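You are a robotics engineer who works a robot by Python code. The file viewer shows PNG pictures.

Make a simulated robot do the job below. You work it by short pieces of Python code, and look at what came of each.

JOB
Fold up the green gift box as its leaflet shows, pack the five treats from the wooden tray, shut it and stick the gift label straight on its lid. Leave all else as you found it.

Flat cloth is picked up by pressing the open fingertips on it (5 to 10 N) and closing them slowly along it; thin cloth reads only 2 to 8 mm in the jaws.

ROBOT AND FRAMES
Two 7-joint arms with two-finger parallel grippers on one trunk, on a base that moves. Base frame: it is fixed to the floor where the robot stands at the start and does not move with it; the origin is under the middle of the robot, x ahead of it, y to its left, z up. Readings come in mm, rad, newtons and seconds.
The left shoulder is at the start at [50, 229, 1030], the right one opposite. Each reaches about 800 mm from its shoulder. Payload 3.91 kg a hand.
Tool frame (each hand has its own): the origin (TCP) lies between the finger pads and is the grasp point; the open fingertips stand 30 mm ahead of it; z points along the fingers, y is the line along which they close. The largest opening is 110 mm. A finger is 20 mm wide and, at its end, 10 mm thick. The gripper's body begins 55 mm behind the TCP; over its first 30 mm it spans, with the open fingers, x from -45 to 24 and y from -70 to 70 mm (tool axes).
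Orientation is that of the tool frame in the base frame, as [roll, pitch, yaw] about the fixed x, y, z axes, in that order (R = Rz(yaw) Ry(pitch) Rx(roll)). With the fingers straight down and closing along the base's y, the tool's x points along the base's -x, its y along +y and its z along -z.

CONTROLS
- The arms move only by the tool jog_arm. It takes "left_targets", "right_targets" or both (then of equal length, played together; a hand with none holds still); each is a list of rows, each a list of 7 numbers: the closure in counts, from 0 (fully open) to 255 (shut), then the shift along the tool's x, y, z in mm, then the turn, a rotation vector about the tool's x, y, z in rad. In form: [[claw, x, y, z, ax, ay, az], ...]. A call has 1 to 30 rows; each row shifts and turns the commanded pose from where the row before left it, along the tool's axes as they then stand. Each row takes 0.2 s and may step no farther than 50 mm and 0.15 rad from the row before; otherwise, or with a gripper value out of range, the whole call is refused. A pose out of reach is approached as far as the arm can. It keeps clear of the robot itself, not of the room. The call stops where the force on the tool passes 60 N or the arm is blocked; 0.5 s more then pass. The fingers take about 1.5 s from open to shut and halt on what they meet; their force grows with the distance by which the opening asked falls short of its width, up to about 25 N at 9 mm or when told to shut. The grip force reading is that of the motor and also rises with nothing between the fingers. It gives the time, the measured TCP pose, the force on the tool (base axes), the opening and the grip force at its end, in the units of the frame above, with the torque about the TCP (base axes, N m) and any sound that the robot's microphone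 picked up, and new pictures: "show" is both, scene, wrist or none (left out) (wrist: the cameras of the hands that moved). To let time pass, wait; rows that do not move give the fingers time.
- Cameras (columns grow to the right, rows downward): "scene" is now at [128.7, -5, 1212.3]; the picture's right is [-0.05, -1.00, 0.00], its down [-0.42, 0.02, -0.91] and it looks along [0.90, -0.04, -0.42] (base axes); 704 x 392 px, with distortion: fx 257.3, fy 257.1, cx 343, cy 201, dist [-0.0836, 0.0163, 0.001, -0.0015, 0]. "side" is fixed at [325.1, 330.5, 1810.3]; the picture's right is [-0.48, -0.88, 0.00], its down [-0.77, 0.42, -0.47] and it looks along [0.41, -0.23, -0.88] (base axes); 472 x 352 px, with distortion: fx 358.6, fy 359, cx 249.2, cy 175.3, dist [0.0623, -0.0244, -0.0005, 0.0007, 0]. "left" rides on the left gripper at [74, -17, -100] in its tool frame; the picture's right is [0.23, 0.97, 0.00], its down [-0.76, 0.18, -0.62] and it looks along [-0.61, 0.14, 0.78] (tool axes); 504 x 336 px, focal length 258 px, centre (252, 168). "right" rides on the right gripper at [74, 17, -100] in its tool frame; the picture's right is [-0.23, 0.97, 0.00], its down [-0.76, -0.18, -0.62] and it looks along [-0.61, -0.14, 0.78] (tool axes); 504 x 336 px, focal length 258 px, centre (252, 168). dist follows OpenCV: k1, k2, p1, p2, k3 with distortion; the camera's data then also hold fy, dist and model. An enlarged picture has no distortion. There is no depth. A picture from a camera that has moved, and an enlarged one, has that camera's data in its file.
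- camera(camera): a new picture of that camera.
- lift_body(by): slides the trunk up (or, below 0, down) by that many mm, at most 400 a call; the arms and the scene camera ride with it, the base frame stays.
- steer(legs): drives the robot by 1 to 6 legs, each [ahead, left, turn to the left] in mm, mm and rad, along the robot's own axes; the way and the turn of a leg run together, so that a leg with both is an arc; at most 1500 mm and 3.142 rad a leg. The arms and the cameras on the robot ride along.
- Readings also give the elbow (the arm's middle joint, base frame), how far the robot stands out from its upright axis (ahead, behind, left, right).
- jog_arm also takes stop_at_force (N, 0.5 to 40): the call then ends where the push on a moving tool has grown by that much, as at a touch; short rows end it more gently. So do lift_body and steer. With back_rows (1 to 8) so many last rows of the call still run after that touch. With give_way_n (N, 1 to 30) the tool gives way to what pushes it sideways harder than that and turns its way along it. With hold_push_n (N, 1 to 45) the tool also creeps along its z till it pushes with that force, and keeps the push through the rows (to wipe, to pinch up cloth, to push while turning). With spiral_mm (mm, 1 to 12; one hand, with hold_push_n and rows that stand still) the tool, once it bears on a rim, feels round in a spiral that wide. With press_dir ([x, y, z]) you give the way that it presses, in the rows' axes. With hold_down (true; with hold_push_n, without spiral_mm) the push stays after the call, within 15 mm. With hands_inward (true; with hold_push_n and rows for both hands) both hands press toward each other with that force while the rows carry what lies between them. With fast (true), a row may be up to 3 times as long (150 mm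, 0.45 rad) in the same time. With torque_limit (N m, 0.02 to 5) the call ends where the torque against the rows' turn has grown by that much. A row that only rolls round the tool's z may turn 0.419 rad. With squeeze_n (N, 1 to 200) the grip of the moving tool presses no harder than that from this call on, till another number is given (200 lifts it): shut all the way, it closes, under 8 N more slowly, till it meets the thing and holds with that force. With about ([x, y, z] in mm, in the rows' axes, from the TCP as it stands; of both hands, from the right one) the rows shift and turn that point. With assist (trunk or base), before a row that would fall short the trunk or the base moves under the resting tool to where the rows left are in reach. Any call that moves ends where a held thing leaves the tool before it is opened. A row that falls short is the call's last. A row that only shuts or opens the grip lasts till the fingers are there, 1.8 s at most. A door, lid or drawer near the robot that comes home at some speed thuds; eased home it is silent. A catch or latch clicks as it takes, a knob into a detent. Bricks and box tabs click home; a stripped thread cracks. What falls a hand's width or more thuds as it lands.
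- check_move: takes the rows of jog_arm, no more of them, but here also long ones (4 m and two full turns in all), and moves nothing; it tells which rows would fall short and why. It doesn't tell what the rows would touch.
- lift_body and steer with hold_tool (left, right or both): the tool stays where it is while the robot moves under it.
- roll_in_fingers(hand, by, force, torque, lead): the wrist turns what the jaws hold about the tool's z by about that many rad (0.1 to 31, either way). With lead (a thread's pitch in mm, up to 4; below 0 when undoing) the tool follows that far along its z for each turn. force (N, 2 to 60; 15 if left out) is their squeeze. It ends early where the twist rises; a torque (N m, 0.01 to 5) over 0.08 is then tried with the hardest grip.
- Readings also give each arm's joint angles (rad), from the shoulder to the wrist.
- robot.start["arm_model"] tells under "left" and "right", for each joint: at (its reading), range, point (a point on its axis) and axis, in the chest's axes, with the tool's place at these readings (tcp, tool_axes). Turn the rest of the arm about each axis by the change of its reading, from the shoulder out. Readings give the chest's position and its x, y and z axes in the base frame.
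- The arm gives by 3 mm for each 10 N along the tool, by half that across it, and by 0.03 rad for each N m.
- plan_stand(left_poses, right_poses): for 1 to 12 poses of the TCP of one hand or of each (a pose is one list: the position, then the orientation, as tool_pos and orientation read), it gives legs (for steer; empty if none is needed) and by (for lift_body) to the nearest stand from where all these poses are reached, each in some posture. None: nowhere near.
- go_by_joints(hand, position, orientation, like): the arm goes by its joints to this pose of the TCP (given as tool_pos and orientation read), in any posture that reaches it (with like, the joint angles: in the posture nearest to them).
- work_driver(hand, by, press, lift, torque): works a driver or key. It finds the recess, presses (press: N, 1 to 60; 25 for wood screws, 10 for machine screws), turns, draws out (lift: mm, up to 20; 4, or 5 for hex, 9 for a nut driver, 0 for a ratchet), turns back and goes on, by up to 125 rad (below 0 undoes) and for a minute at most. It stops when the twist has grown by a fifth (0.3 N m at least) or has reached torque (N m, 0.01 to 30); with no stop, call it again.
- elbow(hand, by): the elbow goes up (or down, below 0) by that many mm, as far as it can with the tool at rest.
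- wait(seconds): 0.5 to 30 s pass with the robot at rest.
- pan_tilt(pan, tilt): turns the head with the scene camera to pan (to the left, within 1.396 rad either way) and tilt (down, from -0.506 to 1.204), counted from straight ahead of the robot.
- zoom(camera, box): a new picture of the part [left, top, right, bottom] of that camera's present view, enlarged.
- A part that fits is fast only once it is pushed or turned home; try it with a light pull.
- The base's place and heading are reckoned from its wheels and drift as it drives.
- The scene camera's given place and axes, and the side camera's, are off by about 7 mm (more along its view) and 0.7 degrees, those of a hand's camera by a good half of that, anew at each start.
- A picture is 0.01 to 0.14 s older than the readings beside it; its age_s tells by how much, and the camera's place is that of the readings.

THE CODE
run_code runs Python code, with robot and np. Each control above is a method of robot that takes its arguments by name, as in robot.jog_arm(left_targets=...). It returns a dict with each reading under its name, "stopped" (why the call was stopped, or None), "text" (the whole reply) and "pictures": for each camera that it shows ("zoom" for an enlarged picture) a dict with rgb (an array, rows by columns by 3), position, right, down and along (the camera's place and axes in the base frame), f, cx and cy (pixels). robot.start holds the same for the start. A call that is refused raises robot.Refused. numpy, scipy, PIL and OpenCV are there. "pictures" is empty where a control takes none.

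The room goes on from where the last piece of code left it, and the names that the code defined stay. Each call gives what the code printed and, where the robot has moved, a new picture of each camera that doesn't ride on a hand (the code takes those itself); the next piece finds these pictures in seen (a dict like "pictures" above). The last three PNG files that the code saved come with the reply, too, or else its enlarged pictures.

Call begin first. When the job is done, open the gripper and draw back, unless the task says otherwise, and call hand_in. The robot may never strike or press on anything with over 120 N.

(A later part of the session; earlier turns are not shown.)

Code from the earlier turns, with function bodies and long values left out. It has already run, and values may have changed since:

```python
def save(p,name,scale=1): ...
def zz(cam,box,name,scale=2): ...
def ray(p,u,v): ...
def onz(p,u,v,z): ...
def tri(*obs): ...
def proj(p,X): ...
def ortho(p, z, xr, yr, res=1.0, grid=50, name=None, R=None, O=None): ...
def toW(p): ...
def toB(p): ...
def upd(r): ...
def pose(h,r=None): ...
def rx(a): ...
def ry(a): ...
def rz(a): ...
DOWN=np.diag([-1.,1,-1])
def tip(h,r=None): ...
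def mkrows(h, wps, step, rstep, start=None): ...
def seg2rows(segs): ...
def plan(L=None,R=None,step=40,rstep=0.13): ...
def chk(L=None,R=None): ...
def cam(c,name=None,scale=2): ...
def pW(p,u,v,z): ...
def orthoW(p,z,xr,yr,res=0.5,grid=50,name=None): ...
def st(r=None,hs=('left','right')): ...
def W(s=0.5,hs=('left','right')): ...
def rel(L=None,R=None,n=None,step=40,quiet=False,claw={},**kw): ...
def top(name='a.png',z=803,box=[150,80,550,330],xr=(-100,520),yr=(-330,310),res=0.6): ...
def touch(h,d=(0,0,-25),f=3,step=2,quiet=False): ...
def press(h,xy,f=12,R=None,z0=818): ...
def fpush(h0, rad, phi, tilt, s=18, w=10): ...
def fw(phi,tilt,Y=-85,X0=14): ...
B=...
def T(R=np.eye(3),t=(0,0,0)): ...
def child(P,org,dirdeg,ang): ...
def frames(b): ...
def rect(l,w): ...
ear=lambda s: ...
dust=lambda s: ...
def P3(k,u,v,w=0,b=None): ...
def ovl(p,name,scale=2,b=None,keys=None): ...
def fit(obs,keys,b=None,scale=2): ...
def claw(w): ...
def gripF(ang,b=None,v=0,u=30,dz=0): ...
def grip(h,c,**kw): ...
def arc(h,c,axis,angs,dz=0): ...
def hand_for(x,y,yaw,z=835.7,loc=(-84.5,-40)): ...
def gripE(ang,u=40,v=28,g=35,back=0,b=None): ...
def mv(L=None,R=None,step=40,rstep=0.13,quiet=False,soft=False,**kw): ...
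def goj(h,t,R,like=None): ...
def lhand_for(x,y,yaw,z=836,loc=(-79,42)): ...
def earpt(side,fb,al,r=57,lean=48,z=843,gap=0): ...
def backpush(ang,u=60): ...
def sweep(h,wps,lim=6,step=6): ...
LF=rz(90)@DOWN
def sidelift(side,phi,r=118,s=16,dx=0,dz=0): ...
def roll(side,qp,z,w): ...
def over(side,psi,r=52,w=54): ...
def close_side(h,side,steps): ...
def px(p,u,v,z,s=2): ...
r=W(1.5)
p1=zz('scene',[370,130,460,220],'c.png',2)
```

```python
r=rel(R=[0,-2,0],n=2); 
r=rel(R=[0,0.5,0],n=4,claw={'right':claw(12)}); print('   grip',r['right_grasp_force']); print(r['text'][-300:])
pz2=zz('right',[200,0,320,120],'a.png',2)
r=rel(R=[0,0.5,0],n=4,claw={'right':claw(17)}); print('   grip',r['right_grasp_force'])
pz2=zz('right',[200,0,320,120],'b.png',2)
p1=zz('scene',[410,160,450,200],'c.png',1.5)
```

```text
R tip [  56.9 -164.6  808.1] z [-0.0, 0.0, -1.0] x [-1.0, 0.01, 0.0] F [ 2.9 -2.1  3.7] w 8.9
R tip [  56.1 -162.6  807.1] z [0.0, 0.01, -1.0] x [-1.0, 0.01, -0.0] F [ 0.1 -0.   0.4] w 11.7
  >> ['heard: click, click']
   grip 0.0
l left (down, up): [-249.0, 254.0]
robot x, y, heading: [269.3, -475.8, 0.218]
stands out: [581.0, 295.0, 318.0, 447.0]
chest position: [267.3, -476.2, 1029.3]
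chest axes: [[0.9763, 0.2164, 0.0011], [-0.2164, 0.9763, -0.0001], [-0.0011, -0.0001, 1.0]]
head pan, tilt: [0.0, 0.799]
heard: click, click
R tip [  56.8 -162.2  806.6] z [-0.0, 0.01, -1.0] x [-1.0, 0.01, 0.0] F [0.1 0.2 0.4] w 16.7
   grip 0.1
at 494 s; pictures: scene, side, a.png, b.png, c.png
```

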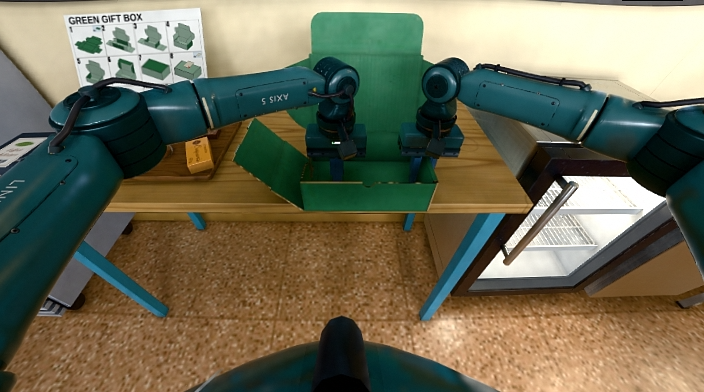

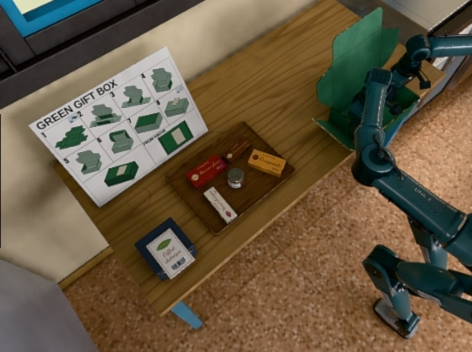

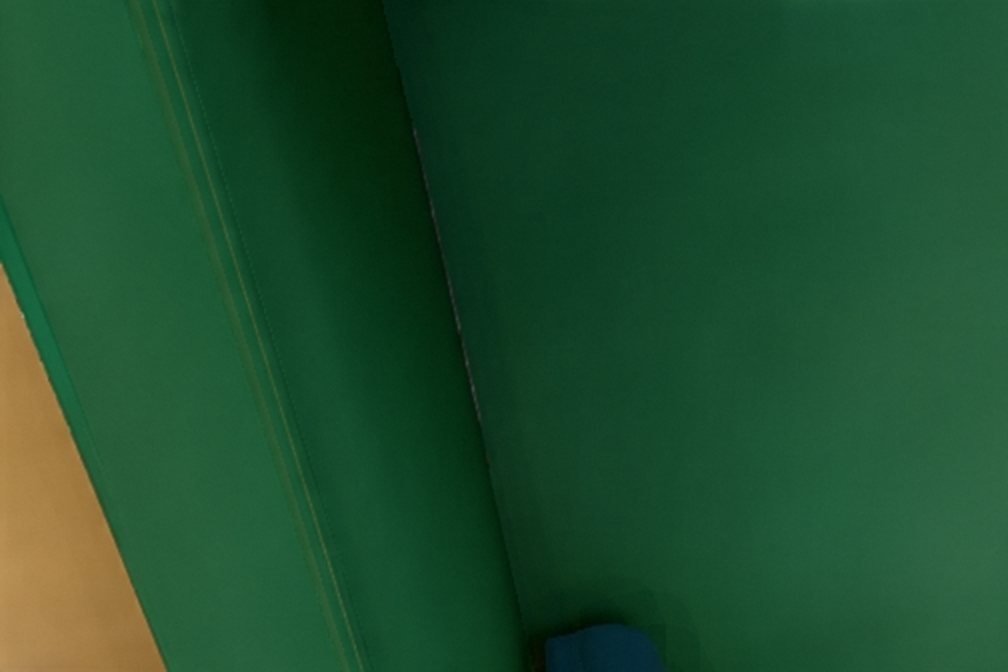

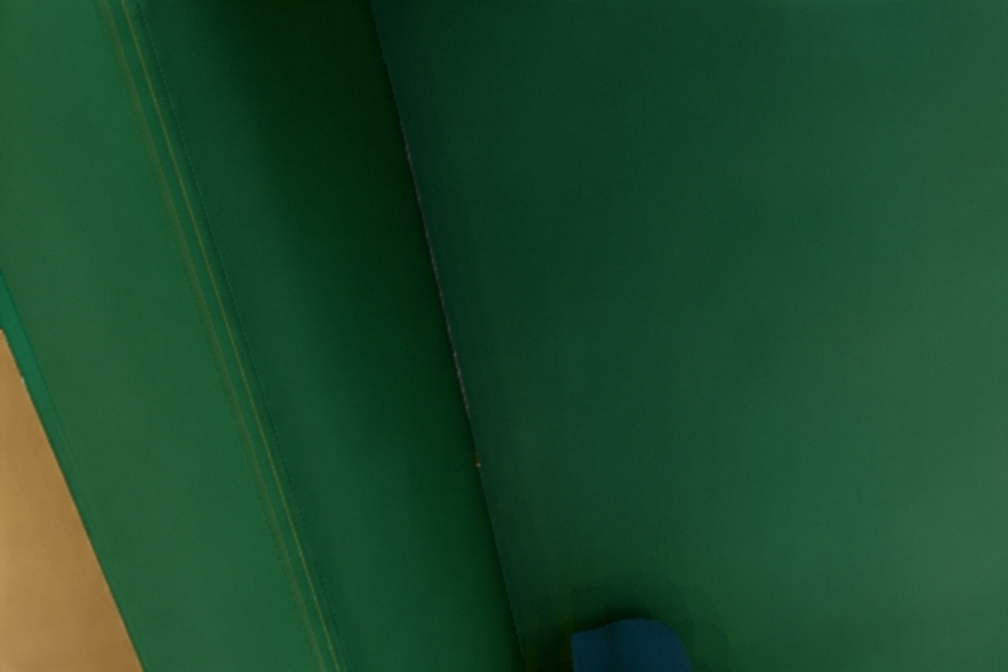

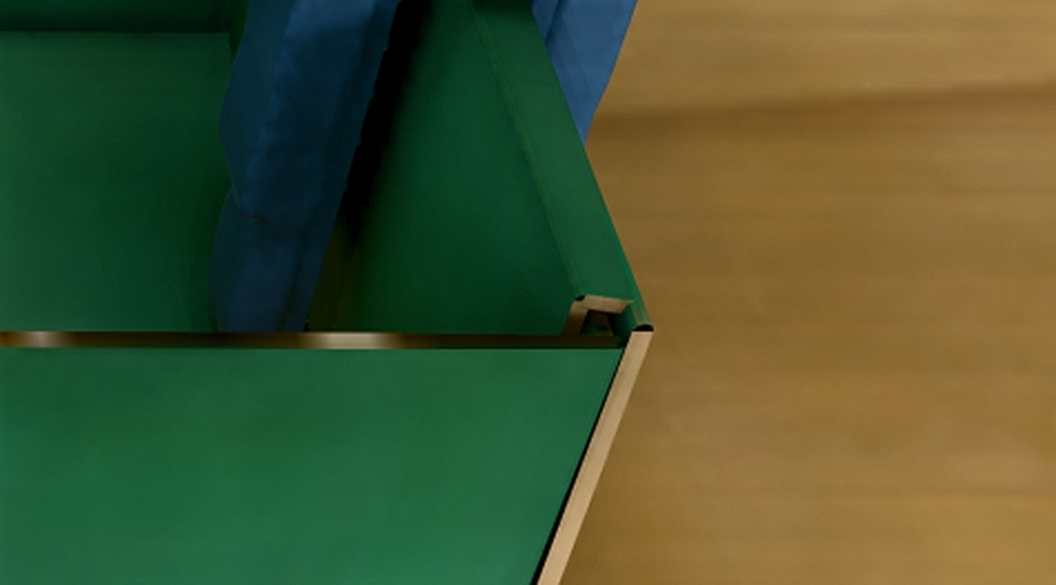

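```python
grip('right',claw(26))
rel(R=[0,0,100],step=15,quiet=True)
rel(L=[0,0,150],quiet=True)
mv(L=[([55,265,955],DOWN,claw(54))],R=[([57,-150,907],DOWN,255)],quiet=True)
p1=zz('scene',[270,110,460,230],'a.png',2)
B.update(y=-42.5,oR=90,sR=82,iR=97,Bk=89)
ovl(p1,'b.png',keys=['base','FL','BL','oR','iR','F','Bk'])
mv(R=[([57,-97,907],DOWN)],quiet=True)
press('right',(57,-97),18,DOWN)
```

```text
R tip [ 58.4 -97.  804.3] z [0.01, -0.0, -1.0] x [-1.0, -0.0, -0.0] F [-0.1 -0.8  0.4] w 0.2
  >> ['stopped in row 10 (right hand): the force on the tool changed by as much as was asked; the commanded pose now ']
R tip [ 58.6 -96.9 804.1] z [0.01, -0.0, -1.0] x [-1.0, -0.0, -0.01] F [-1.2 -1.9 15.7] w 0.2
at 507 s; pictures: scene, side, a.png, b.png
```

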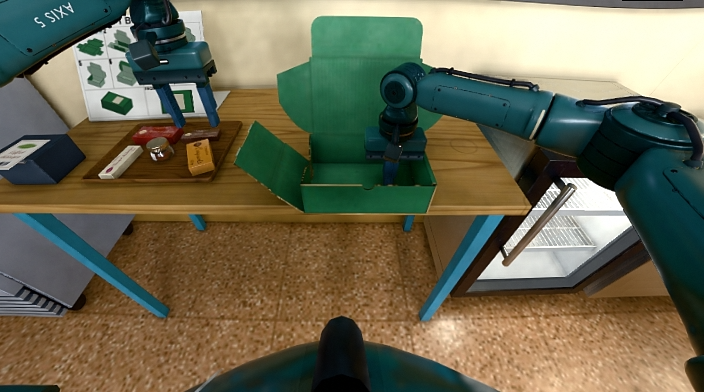

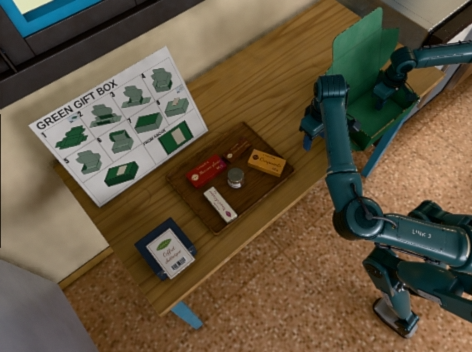

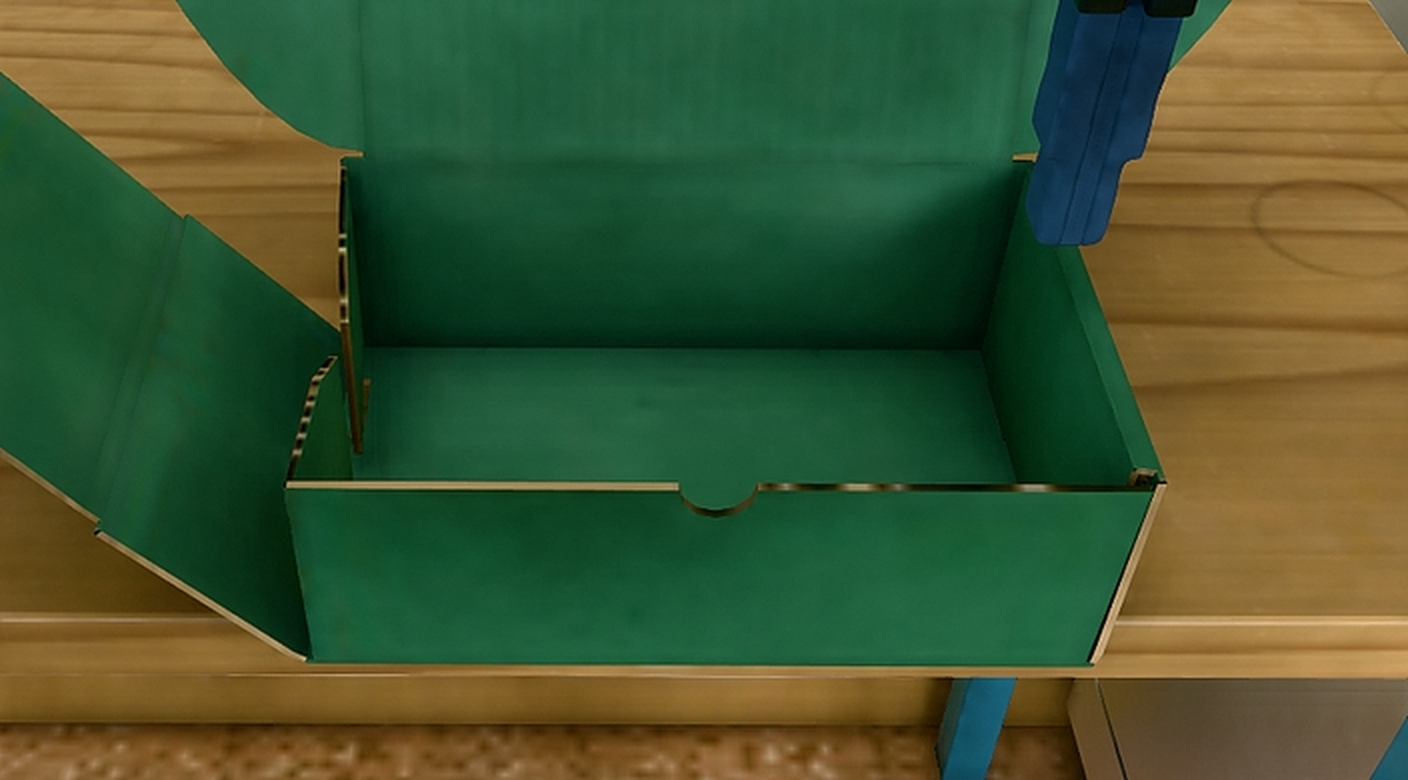

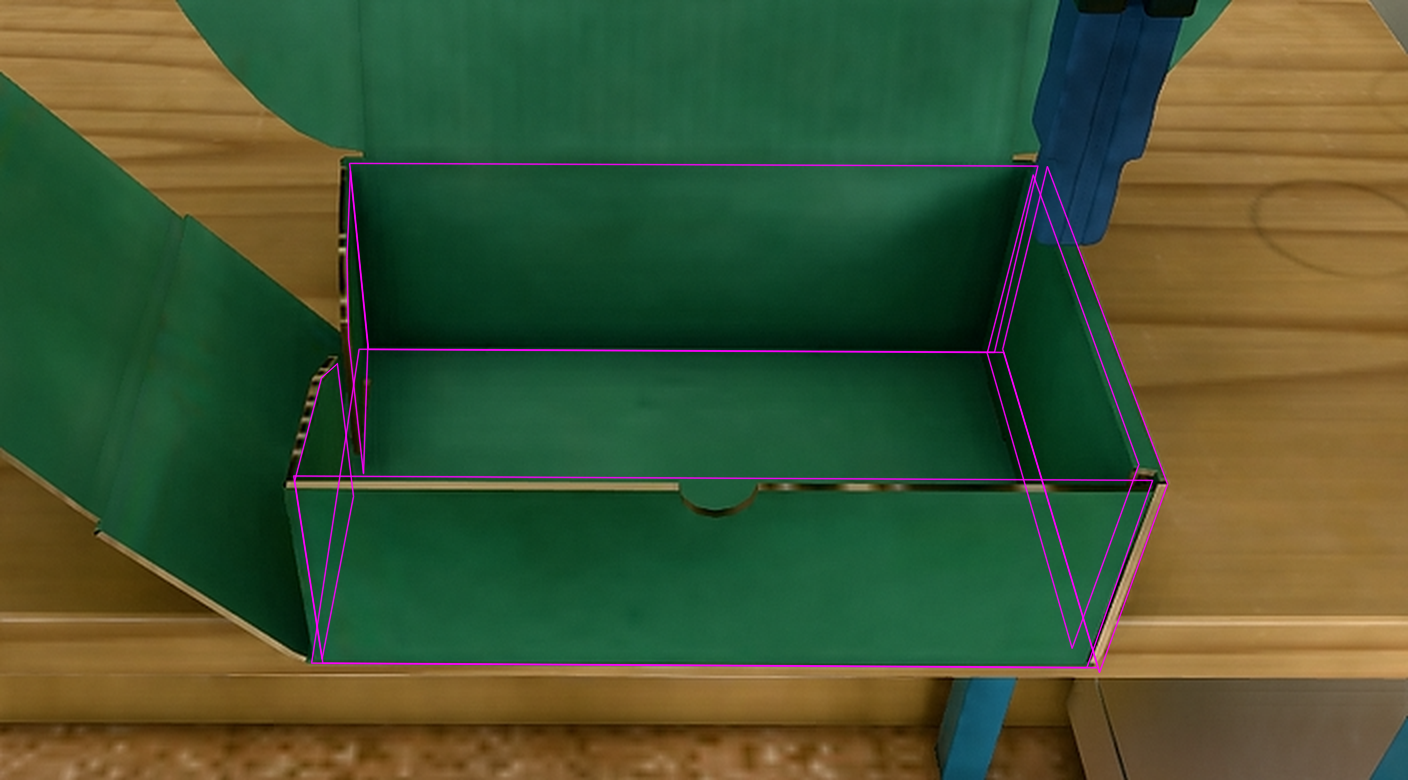

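```python
B.update(y=-42,x=57.5,yaw=-0.1)
mv(L=[roll('L',-145,950,54),roll('L',-140,900,54)],step=15,quiet=True)
ok=sweep('left',[roll('L',-100,908,54),roll('L',-50,925,54),roll('L',-20,934,54),over('L',0),[over('L',10),over('L',20)],[over('L',30),over('L',40)],[over('L',50),over('L',60)],[over('L',70),over('L',80)]],lim=9); st()
p1=zz('scene',[230,60,450,230],'a.png',2)
pl=cam('left','b.png')
```

```text
[ 57.5 206.  908.1] F [-0.3 -0.1  0.5] []
[ 58.5 157.9 926. ] F [-0.3  1.6  2.1] []
[ 57.9 126.  933. ] F [-0.3  0.6  1.5] []
[ 57.3 117.5 932.7] F [ 0.   0.6 -0.1] []
[ 57.8  97.9 934.1] F [-2.   1.2 -0.6] []
[ 57.2  81.5 923.2] F [-0.1  2.1  1.1] []
[ 57.3  69.  913.3] F [-0.4  3.2  0.7] []
[ 58.   60.7 896. ] F [ 0.6 -0.6  2.3] []
L tip [ 58.   60.7 896. ] z [-0.0, -0.0, -1.0] x [-1.0, 0.0, 0.0] F [ 0.6 -0.6  2.3] w 54.6
R tip [ 58.7 -96.9 804.1] z [0.01, -0.0, -1.0] x [-1.0, -0.0, -0.01] F [-0.7 -2.2 13.2] w 0.2
at 520 s; pictures: scene, side, a.png, b.png
```

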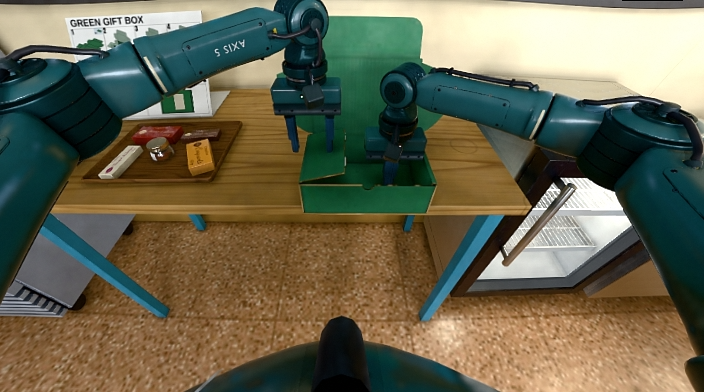

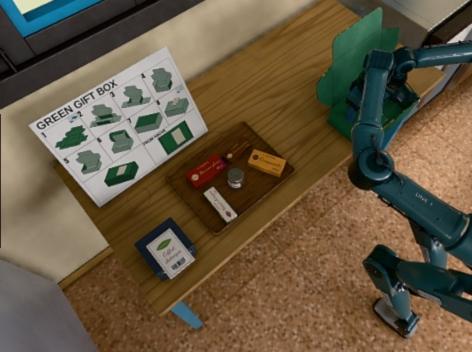

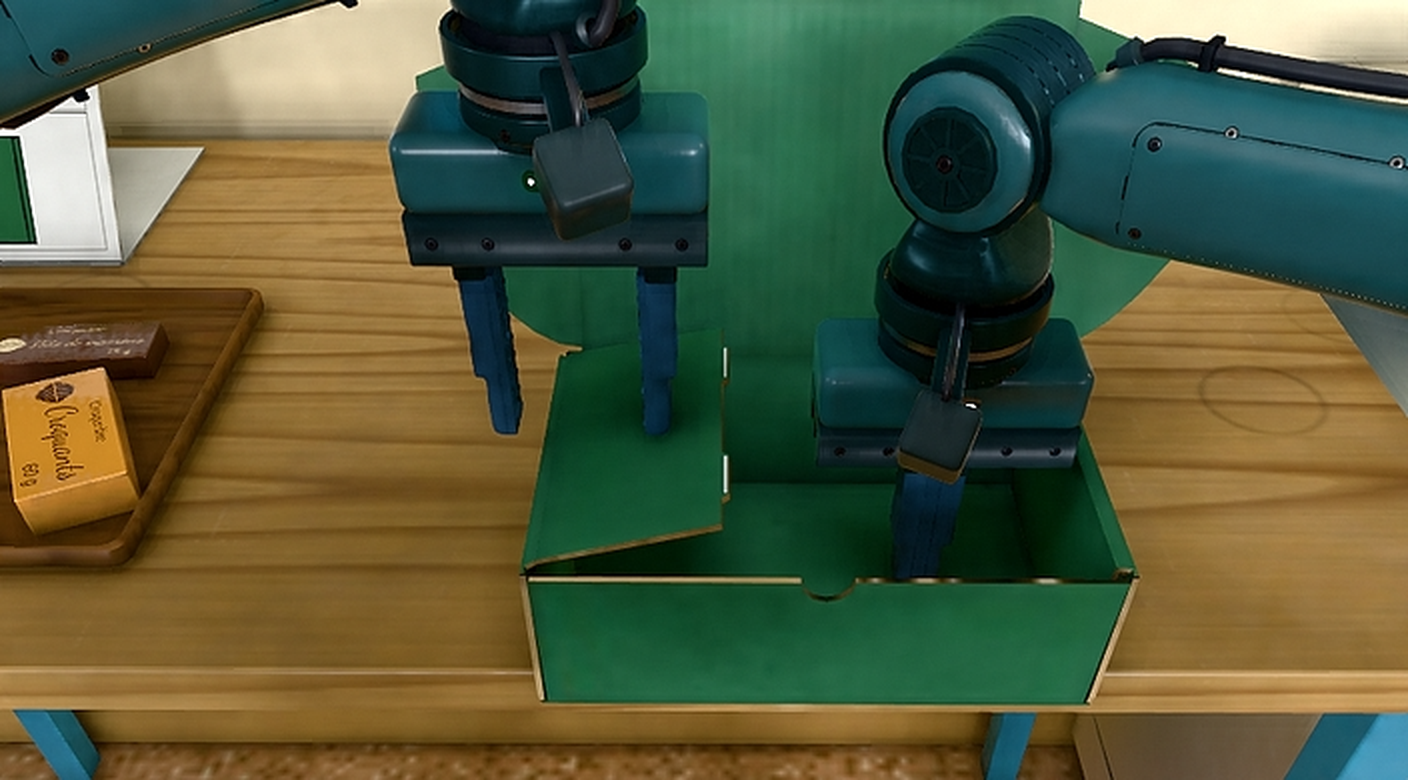

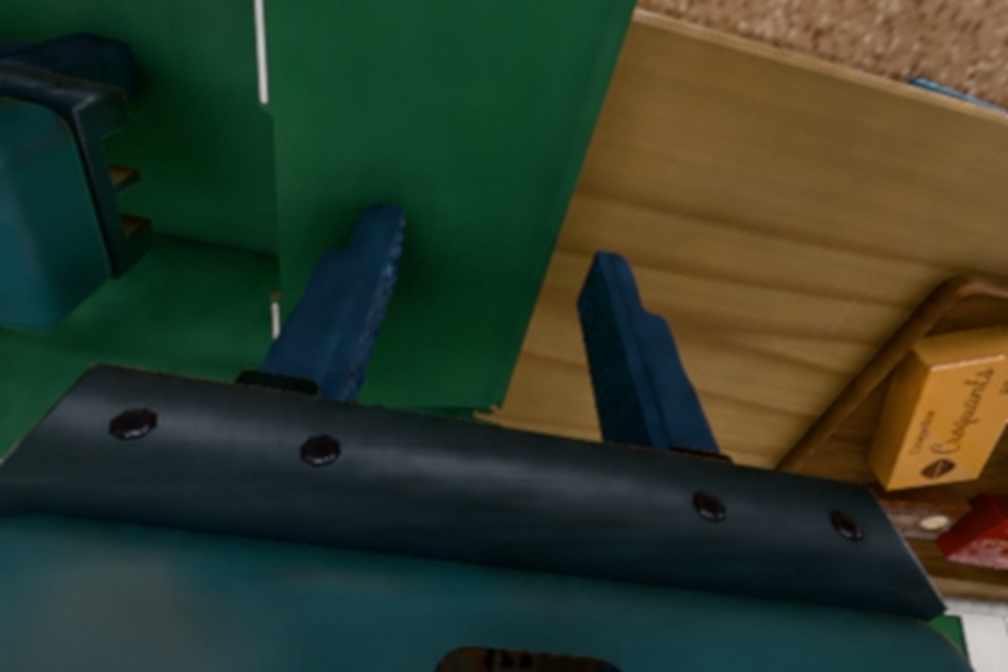

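```python
ok=sweep('left',[roll('L',47.5,886,54),roll('L',48,878,54),roll('L',48,868,54),roll('L',48,856,54),roll('L',48,845,54)],lim=10,step=4)
assert ok
ok=close_side('left','L',[(42,836,46),(35,828,39),(29,821,33),(25.5,819,29)])
for w in (24,19):
    r=rel(L=[0,1,0.5],n=3,claw={'left':claw(w)}); print('   grip',r['left_grasp_force'])
pl=cam('left','b.png')
p1=zz('scene',[270,130,370,220],'a.png',2)
```

```text
[ 58.1  58.7 886.3] F [ 0.5 -2.   2.3] []
[ 56.7  58.9 876.5] F [-0.2 -1.6  3.2] []
[ 58.4  61.4 869.4] F [-0.6 -0.5  2. ] []
[ 57.8  60.1 855. ] F [ 0.9 -0.3  2.5] []
[ 58.6  59.5 846.4] F [-0.4 -0.5  3. ] []
L tip [ 56.8  60.5 834.2] z [0.0, -0.0, -1.0] x [-1.0, 0.0, -0.0] F [-0.2 -1.1  2. ] w 46.5
   grip 0.8
L tip [ 58.1  65.2 829.1] z [-0.0, -0.0, -1.0] x [-1.0, 0.01, 0.0] F [ 0.3 -1.3  2.3] w 39.1
   grip 0.5
L tip [ 58.1  68.1 820.4] z [-0.0, 0.0, -1.0] x [-1.0, 0.01, 0.0] F [ 0.6 -1.5  1.1] w 33.1
   grip 0.8
L tip [ 57.8  68.  819.9] z [0.0, -0.0, -1.0] x [-1.0, -0.0, -0.0] F [ 1.2 -4.6  2.3] w 30.3
   grip 2.4
L tip [ 56.1  68.5 819.1] z [-0.0, -0.01, -1.0] x [-1.0, -0.0, 0.0] F [-1.2 -3.8  2.8] w 27.9
   grip 9.2
L tip [ 55.7  70.2 821.6] z [-0.0, -0.01, -1.0] x [-1.0, -0.0, 0.0] F [ 2.1 -3.8  0.8] w 25.5
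   grip 15.1
at 531 s; pictures: scene, side, b.png, a.png
```

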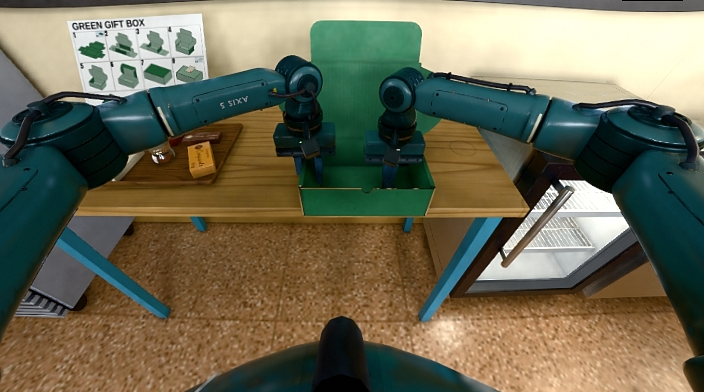

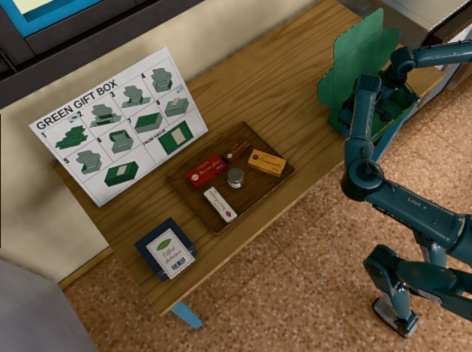

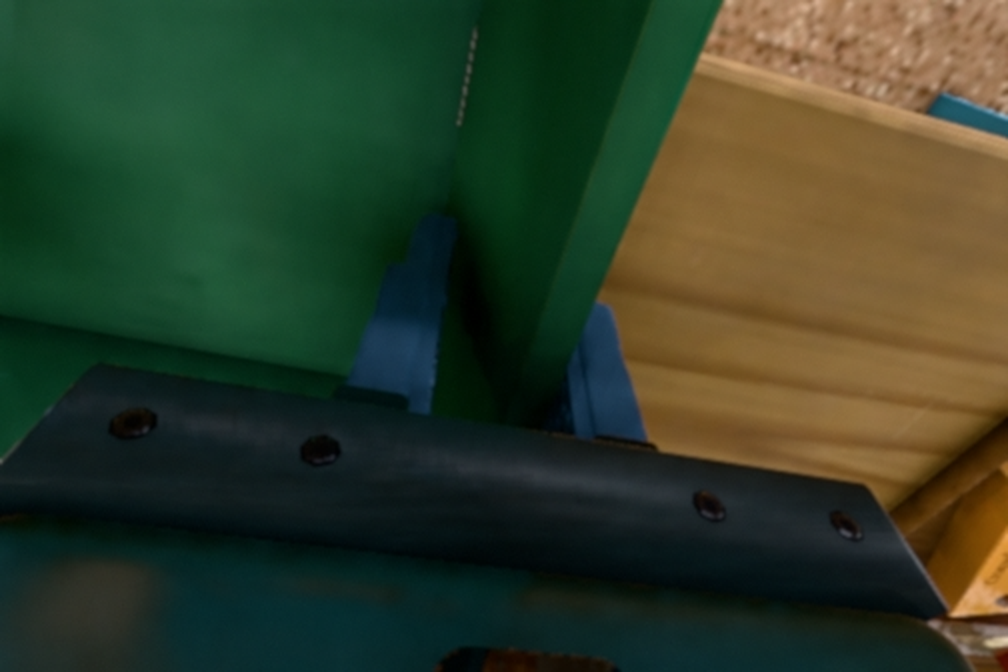

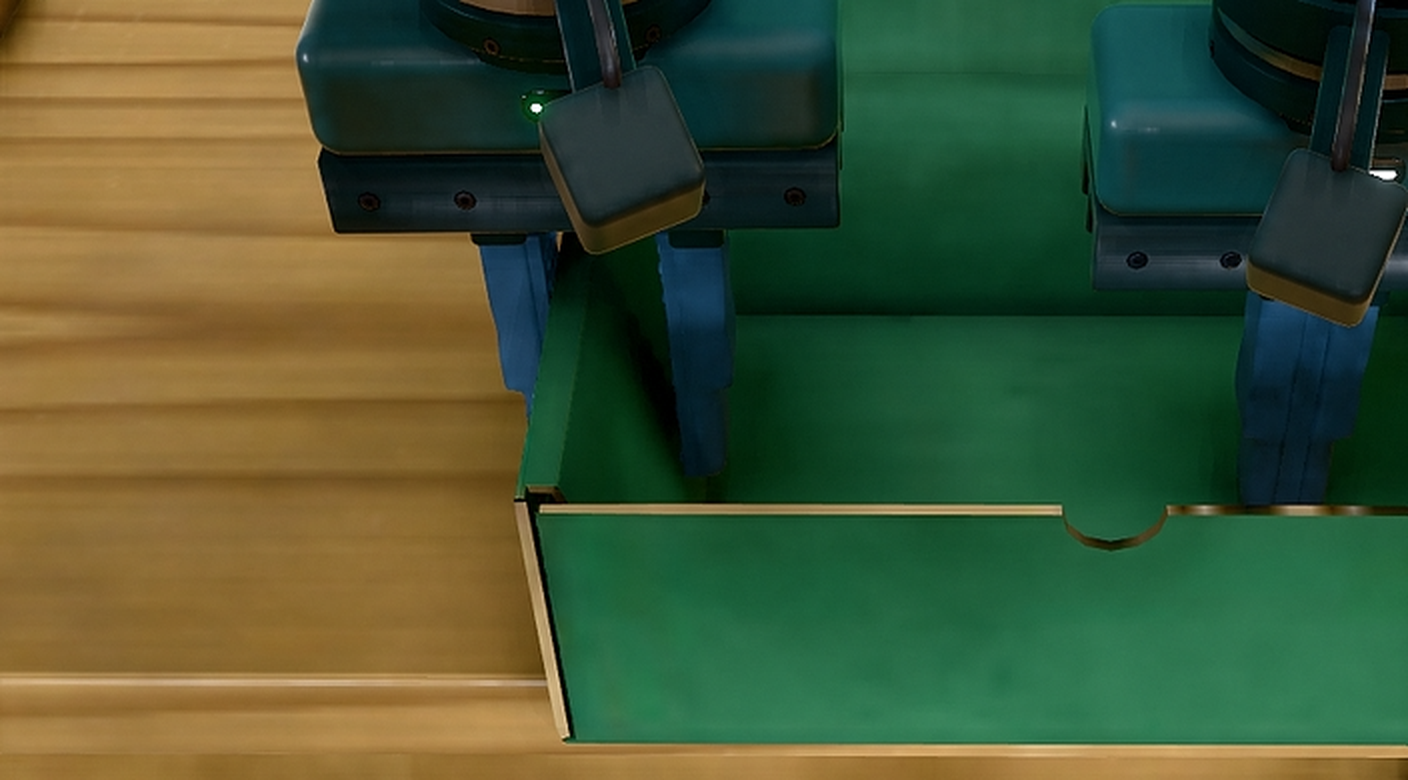

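```python
r=rel(L=[0,0,0.5],n=4,claw={'left':claw(12)}); print('   grip',r['left_grasp_force'])
ok=close_side('left','L',[(23,822,27),(30,821,38),(30,808,38),(26,808,30)])
for w,dy in ((22,1),(16,1.5),(8,2.5),(0,3.5)):
    r=rel(L=[0,dy,0.2],n=4,claw={'left':claw(w)}); print('   grip',r['left_grasp_force'])
    if 'click' in r['text']: break
r=W(1)
pz2=zz('left',[190,0,310,120],'a.png',2)
r=rel(L=[0,0,0],n=4,claw={'left':claw(12)}); print('   grip',r['left_grasp_force'])
pz2=zz('left',[190,0,310,120],'b.png',2)
```

```text
L tip [ 56.1  70.4 821.1] z [0.0, -0.02, -1.0] x [-1.0, -0.0, -0.0] F [-1.  -0.9  1. ] w 23.5
   grip 20.1
L tip [ 58.7  72.1 820.2] z [-0.01, 0.02, -1.0] x [-1.0, -0.0, 0.01] F [-0.  -0.1  0.1] w 27.8
   grip 0.3
L tip [ 56.9  69.2 822.7] z [-0.0, -0.0, -1.0] x [-1.0, 0.0, 0.0] F [-0.4 -0.7  0.3] w 37.6
   grip 0.3
L tip [ 57.2  69.6 807.9] z [-0.0, -0.0, -1.0] x [-1.0, 0.0, 0.0] F [-0.7 -0.7 -0.2] w 37.6
   grip 0.4
L tip [ 56.9  67.9 808.3] z [0.01, -0.01, -1.0] x [-1.0, 0.01, -0.01] F [-2.2 -4.1  0.8] w 31.5
   grip 2.0
L tip [ 58.4  69.9 807.2] z [0.01, -0.01, -1.0] x [-1.0, 0.0, -0.01] F [-1.6  0.9  0.3] w 25.8
   grip 10.7
L tip [ 58.1  72.6 807.5] z [0.01, -0.01, -1.0] x [-1.0, 0.0, -0.01] F [-1.8 -0.2  1. ] w 22.1
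   grip 16.1
L tip [ 58.8  77.3 808.3] z [0.01, -0.0, -1.0] x [-1.0, 0.0, -0.01] F [-2.1  5.4  0.3] w 10.0
   grip 12.4
L tip [ 57.6  77.1 807.2] z [0.01, 0.0, -1.0] x [-1.0, 0.0, -0.01] F [ 2.9 -1.1 -1.8] w 8.8
   grip 22.0
L tip [ 57.2  77.2 807.2] z [0.01, 0.0, -1.0] x [-1.0, 0.0, -0.01] F [ 1.7 -0.4 -1.5] w 8.8
R tip [ 59.2 -95.8 801.6] z [0.01, -0.0, -1.0] x [-1.0, -0.0, -0.01] F [-1.6 -2.1 14.2] w 0.2
L tip [ 58.3  77.5 808.4] z [0.01, 0.0, -1.0] x [-1.0, 0.01, -0.01] F [-0.7  0.2  0.2] w 11.8
  >> ['heard: click, click']
   grip 0.2
at 544 s; pictures: scene, side, a.png, b.png
```

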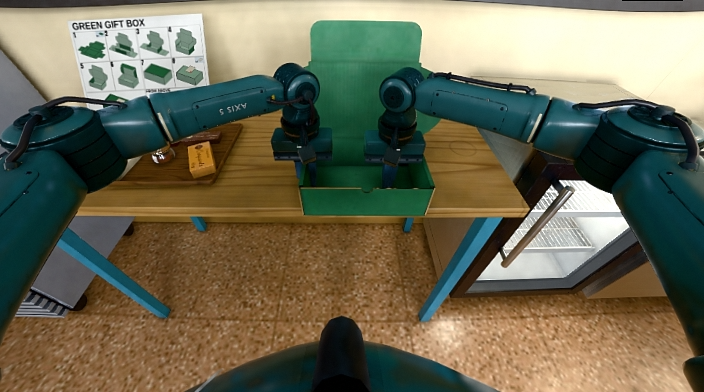

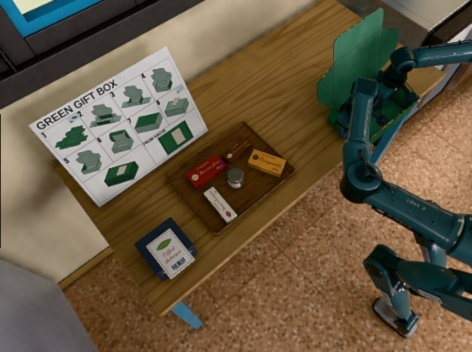

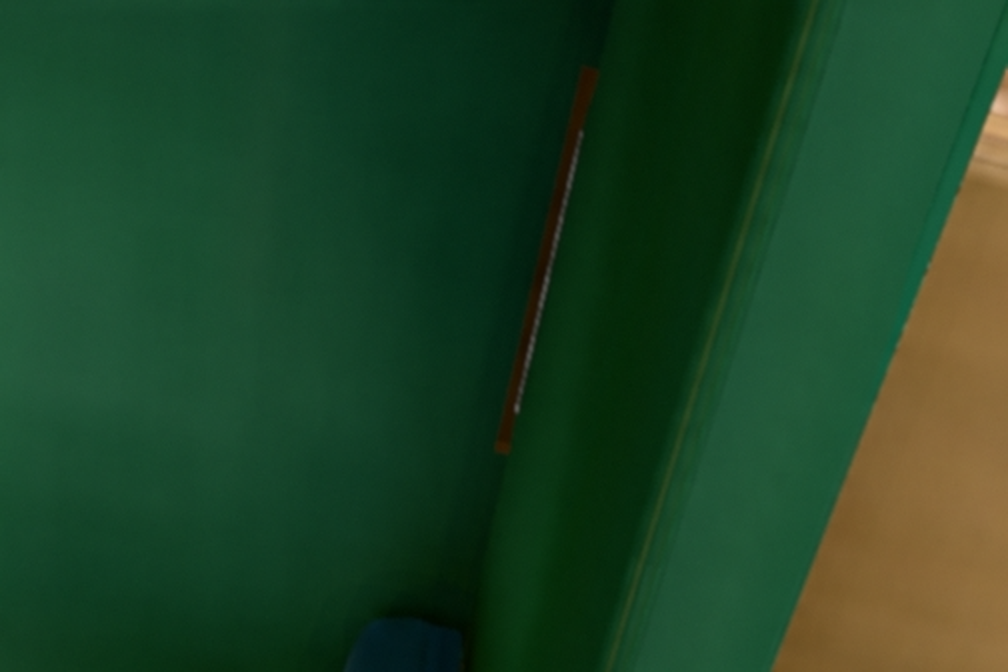

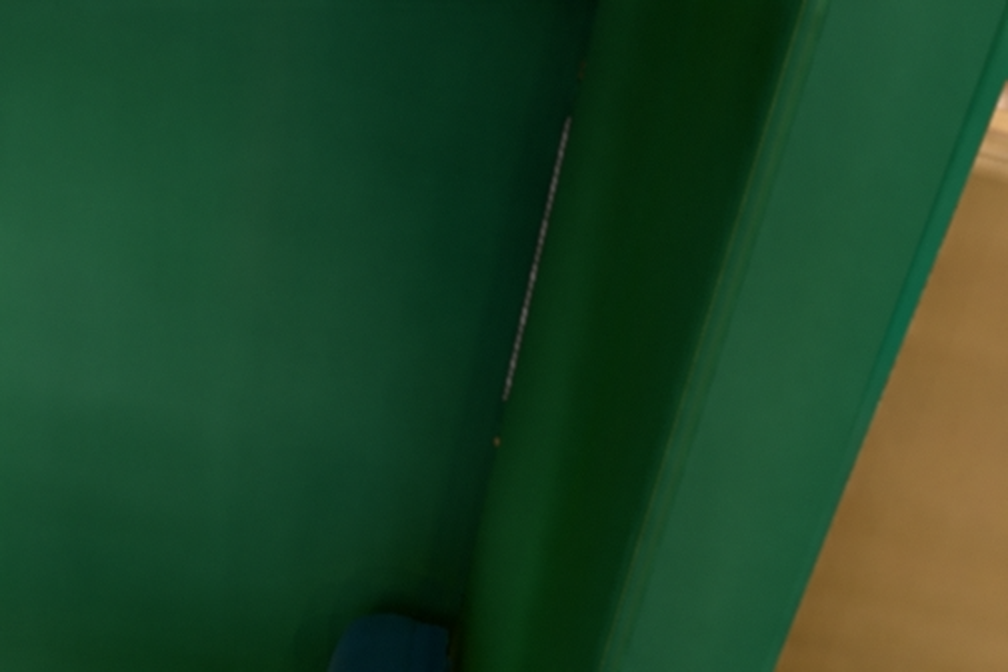

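```python
grip('left',claw(26))
rel(L=[0,0,98],R=[0,0,102],step=15,quiet=True)
mv(L=[([57.5,77.5,905],DOWN,255)],R=[([57.5,-161,905],DOWN,255)],quiet=True); robot.wait(seconds=0.5)
touch('left',(0,0,-28)); touch('right',(0,0,-28))
rel(L=[0,0,-4.5],R=[0,0,-4.5],n=3); W(0.5)
rel(L=[0,0,40],R=[0,0,40],quiet=True)
mv(L=[([40,230,940],DOWN)],R=[([30,-290,940],DOWN)],quiet=True)
p1=zz('scene',[270,110,460,230],'a.png',2)
p3=zz('side',[300,0,460,180],'b.png',2)
```

```text
L tip [ 55.6  77.1 882.8] z [-0.0, -0.0, -1.0] x [-1.0, 0.0, 0.0] F [-0.  -0.6  0.6] w 0.0
  >> ['stopped in row 14 (left hand): the force on the tool changed by as much as was asked; the commanded pose now l']
R tip [  55.1 -161.   882.8] z [-0.0, -0.0, -1.0] x [-1.0, 0.01, 0.0] F [ 1.1 -0.5  0.4] w 0.2
  >> ['stopped in row 14 (right hand): the force on the tool changed by as much as was asked; the commanded pose now ']
L tip [ 55.5  76.6 882.4] z [0.0, -0.0, -1.0] x [-1.0, 0.0, -0.0] F [0.8 0.1 8.5] w 0.0
R tip [  55.7 -160.6  882.4] z [0.0, 0.0, -1.0] x [-1.0, 0.01, -0.0] F [ 0.1 -0.5  6.9] w 0.2
L tip [ 55.5  76.6 882.3] z [0.0, -0.0, -1.0] x [-1.0, 0.0, -0.0] F [0.4 0.6 8.4] w 0.0
R tip [  55.7 -160.7  882.4] z [0.0, 0.0, -1.0] x [-1.0, 0.01, -0.0] F [0.4 0.1 6.9] w 0.2
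at 558 s; pictures: scene, side, a.png, b.png
```

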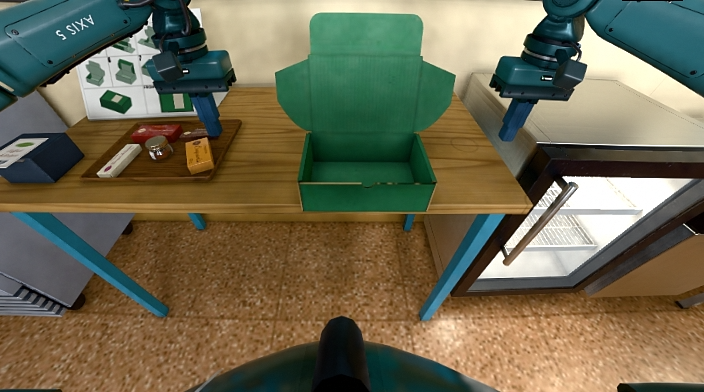

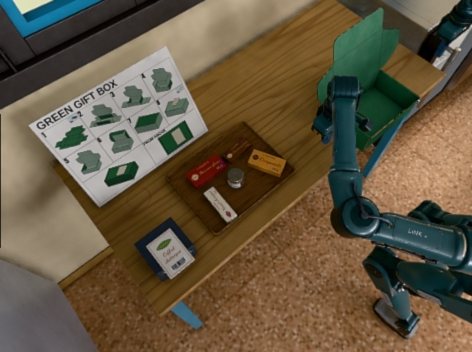

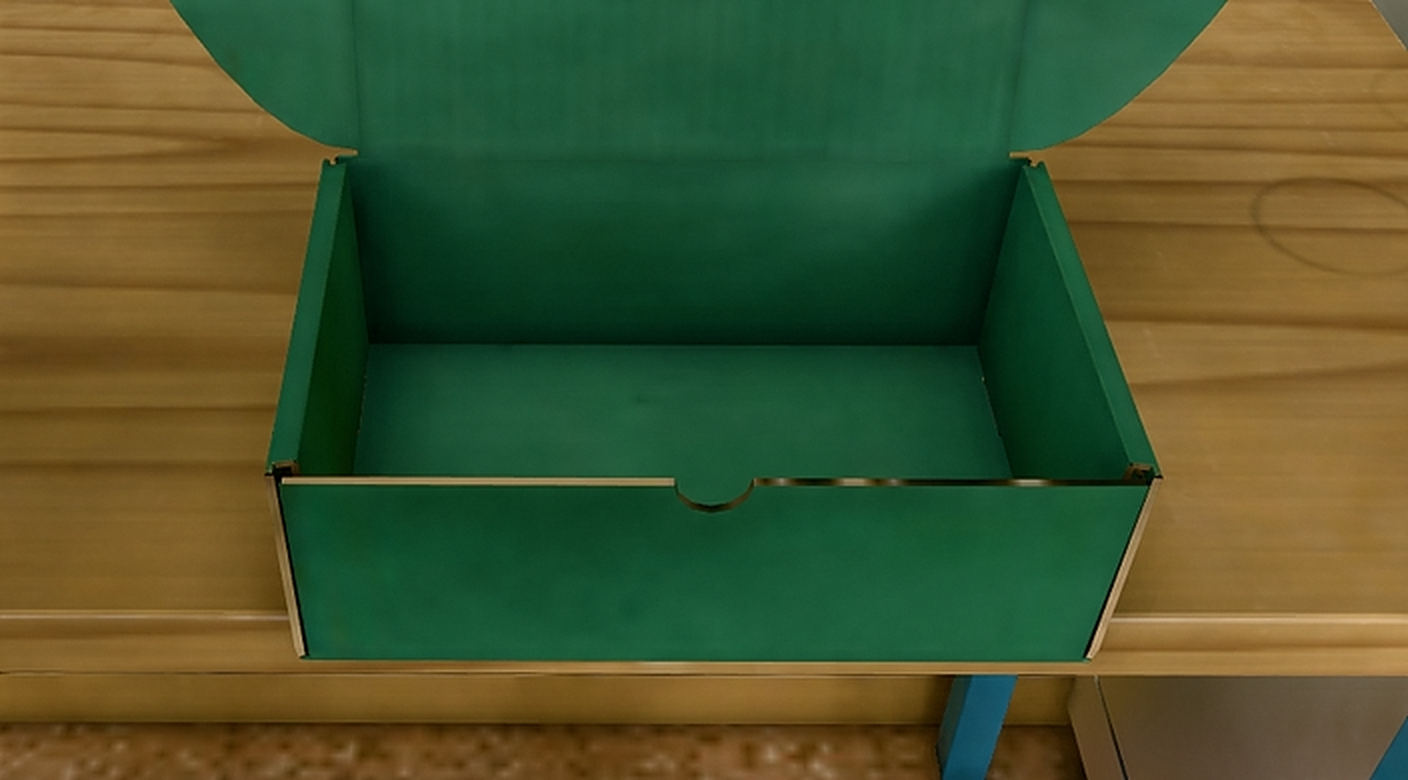

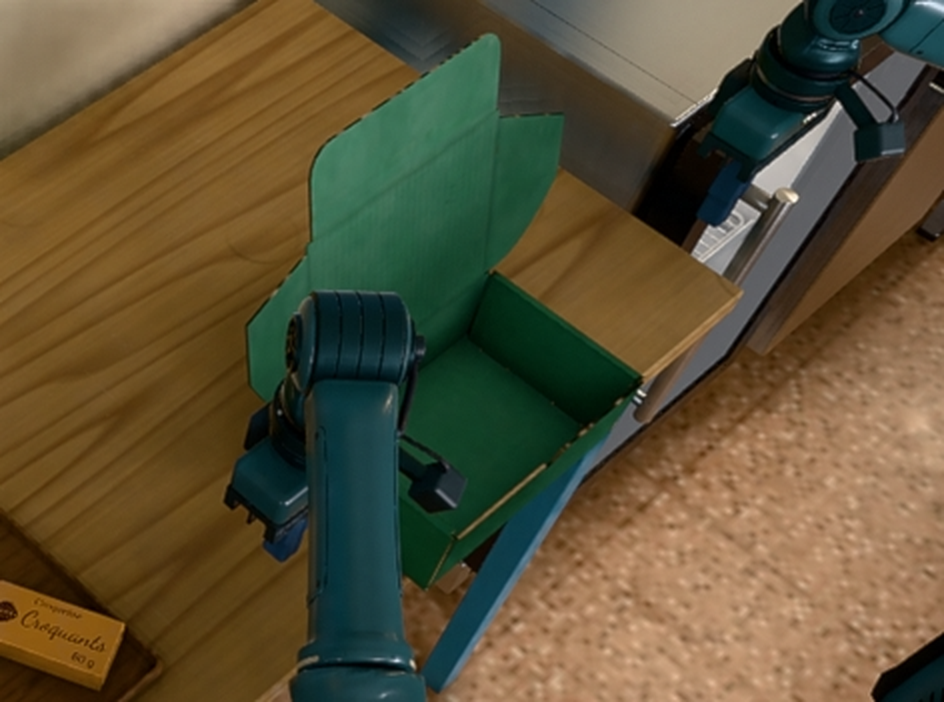

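```python
mv(L=[([-24,60,920],rz(45)@DOWN,claw(40)),([-24,0,905],LF)],quiet=True)
mv(L=[([-24,0,840],LF)],step=10,stop_at_force=4)
grip('left',255); W(0.5,['left'])
t=tip('left')
mv(L=[(t+[45,70,0.5],LF)],step=10)
grip('left',claw(40)); 
mv(L=[(t+[45,70,75],LF),([-20,260,980],DOWN,0)],R=[(None,),([-60,-250,980],DOWN)],quiet=True)
B.update(x=102,y=28,yaw=0,oL=90,sL=85,iL=95,sR=85,iR=95,FL=90,BL=90,FR=90,BR=90,F=89,Bk=89,lid=-24)
r=upd(robot.steer(legs=[[60,330,0]])); st(); print(toW(r['chest position']),r['robot x, y, heading'])
pA=cam('scene','a.png')
```

```text
L tip [-24.8   0.9 838.4] z [-0.01, 0.0, -1.0] x [-0.01, -1.0, -0.0] F [-0.3  0.3  0.3] w 39.7
L tip [-24.7   0.9 838.5] z [-0.0, 0.0, -1.0] x [-0.01, -1.0, -0.0] F [ 0.1 -0.2 -0.2] w 2.7
L tip [ 20.7  71.4 839.2] z [-0.0, 0.0, -1.0] x [0.0, -1.0, -0.0] F [-1.2  0.5 -0.2] w 2.7
L tip [ 43.4 589.7 979.6] z [0.0, 0.01, -1.0] x [-1.0, 0.01, -0.0] F [-1.1  0.3  0.2] w 109.5
R tip [  1.7  81.8 981.4] z [-0.0, 0.0, -1.0] x [-1.0, 0.0, 0.0] F [-0.2 -0.4  0.1] w 0.2
[-415.8  333.5 1033.1] [257.0, -144.0, 0.213]
at 576 s; pictures: scene, side, a.png
```

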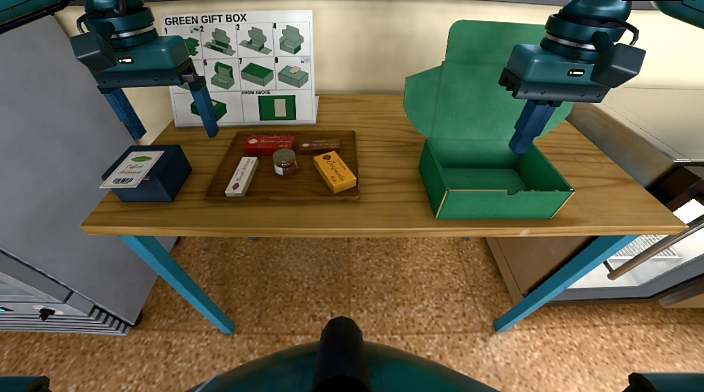

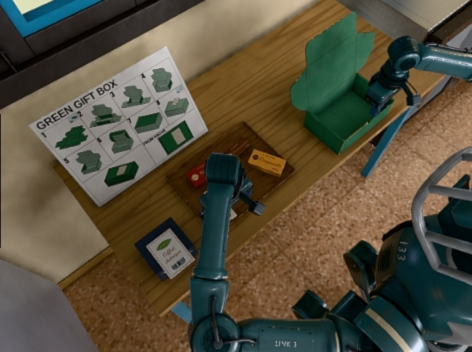

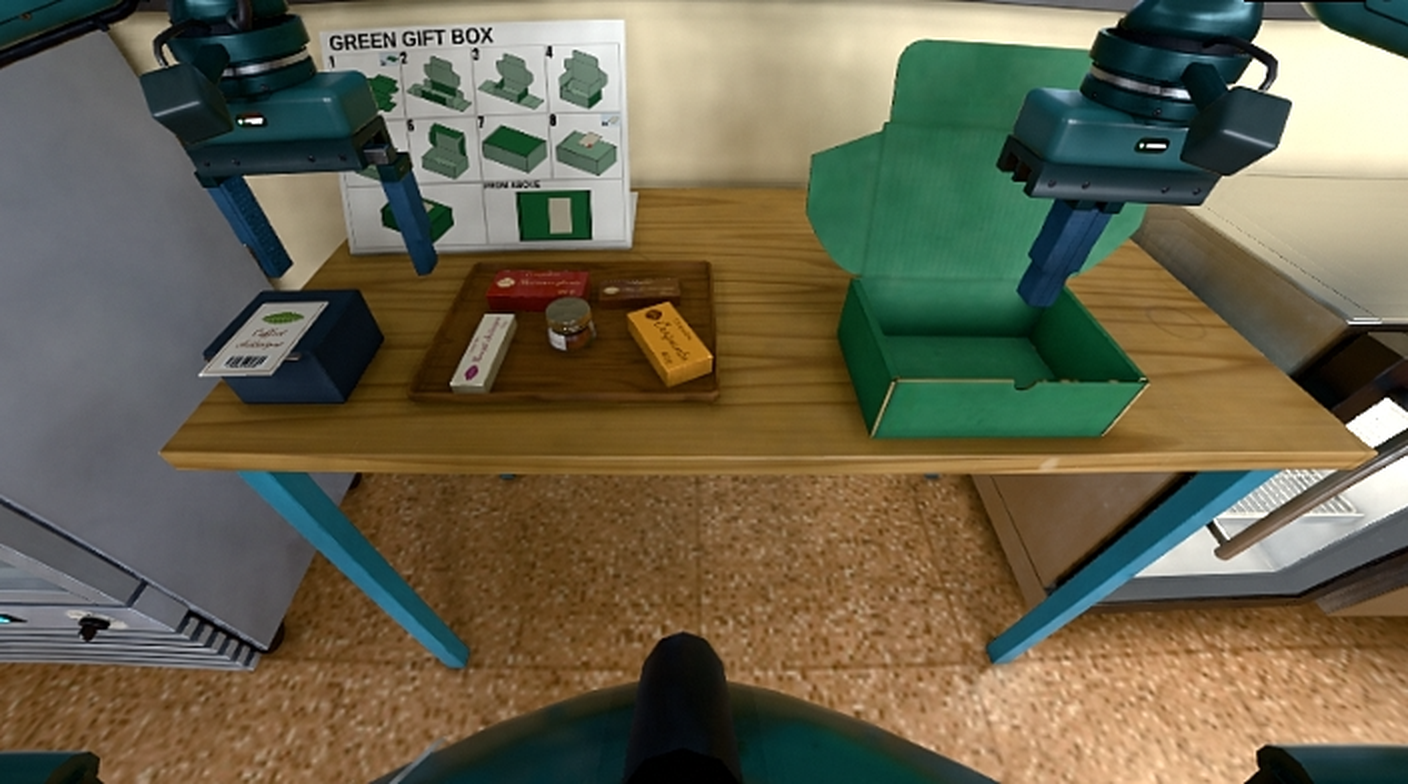

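```python
mv(L=[([0,700,1000],DOWN)],quiet=True)
pT=zz('scene',[200,120,370,210],'a.png',2)
pS=zz('side',[165,120,305,240],'b.png',2)
pLf=zz('scene',[150,0,330,135],'c.png',2)
```

```text
at 577 s; pictures: scene, side, a.png, b.png, c.png
```

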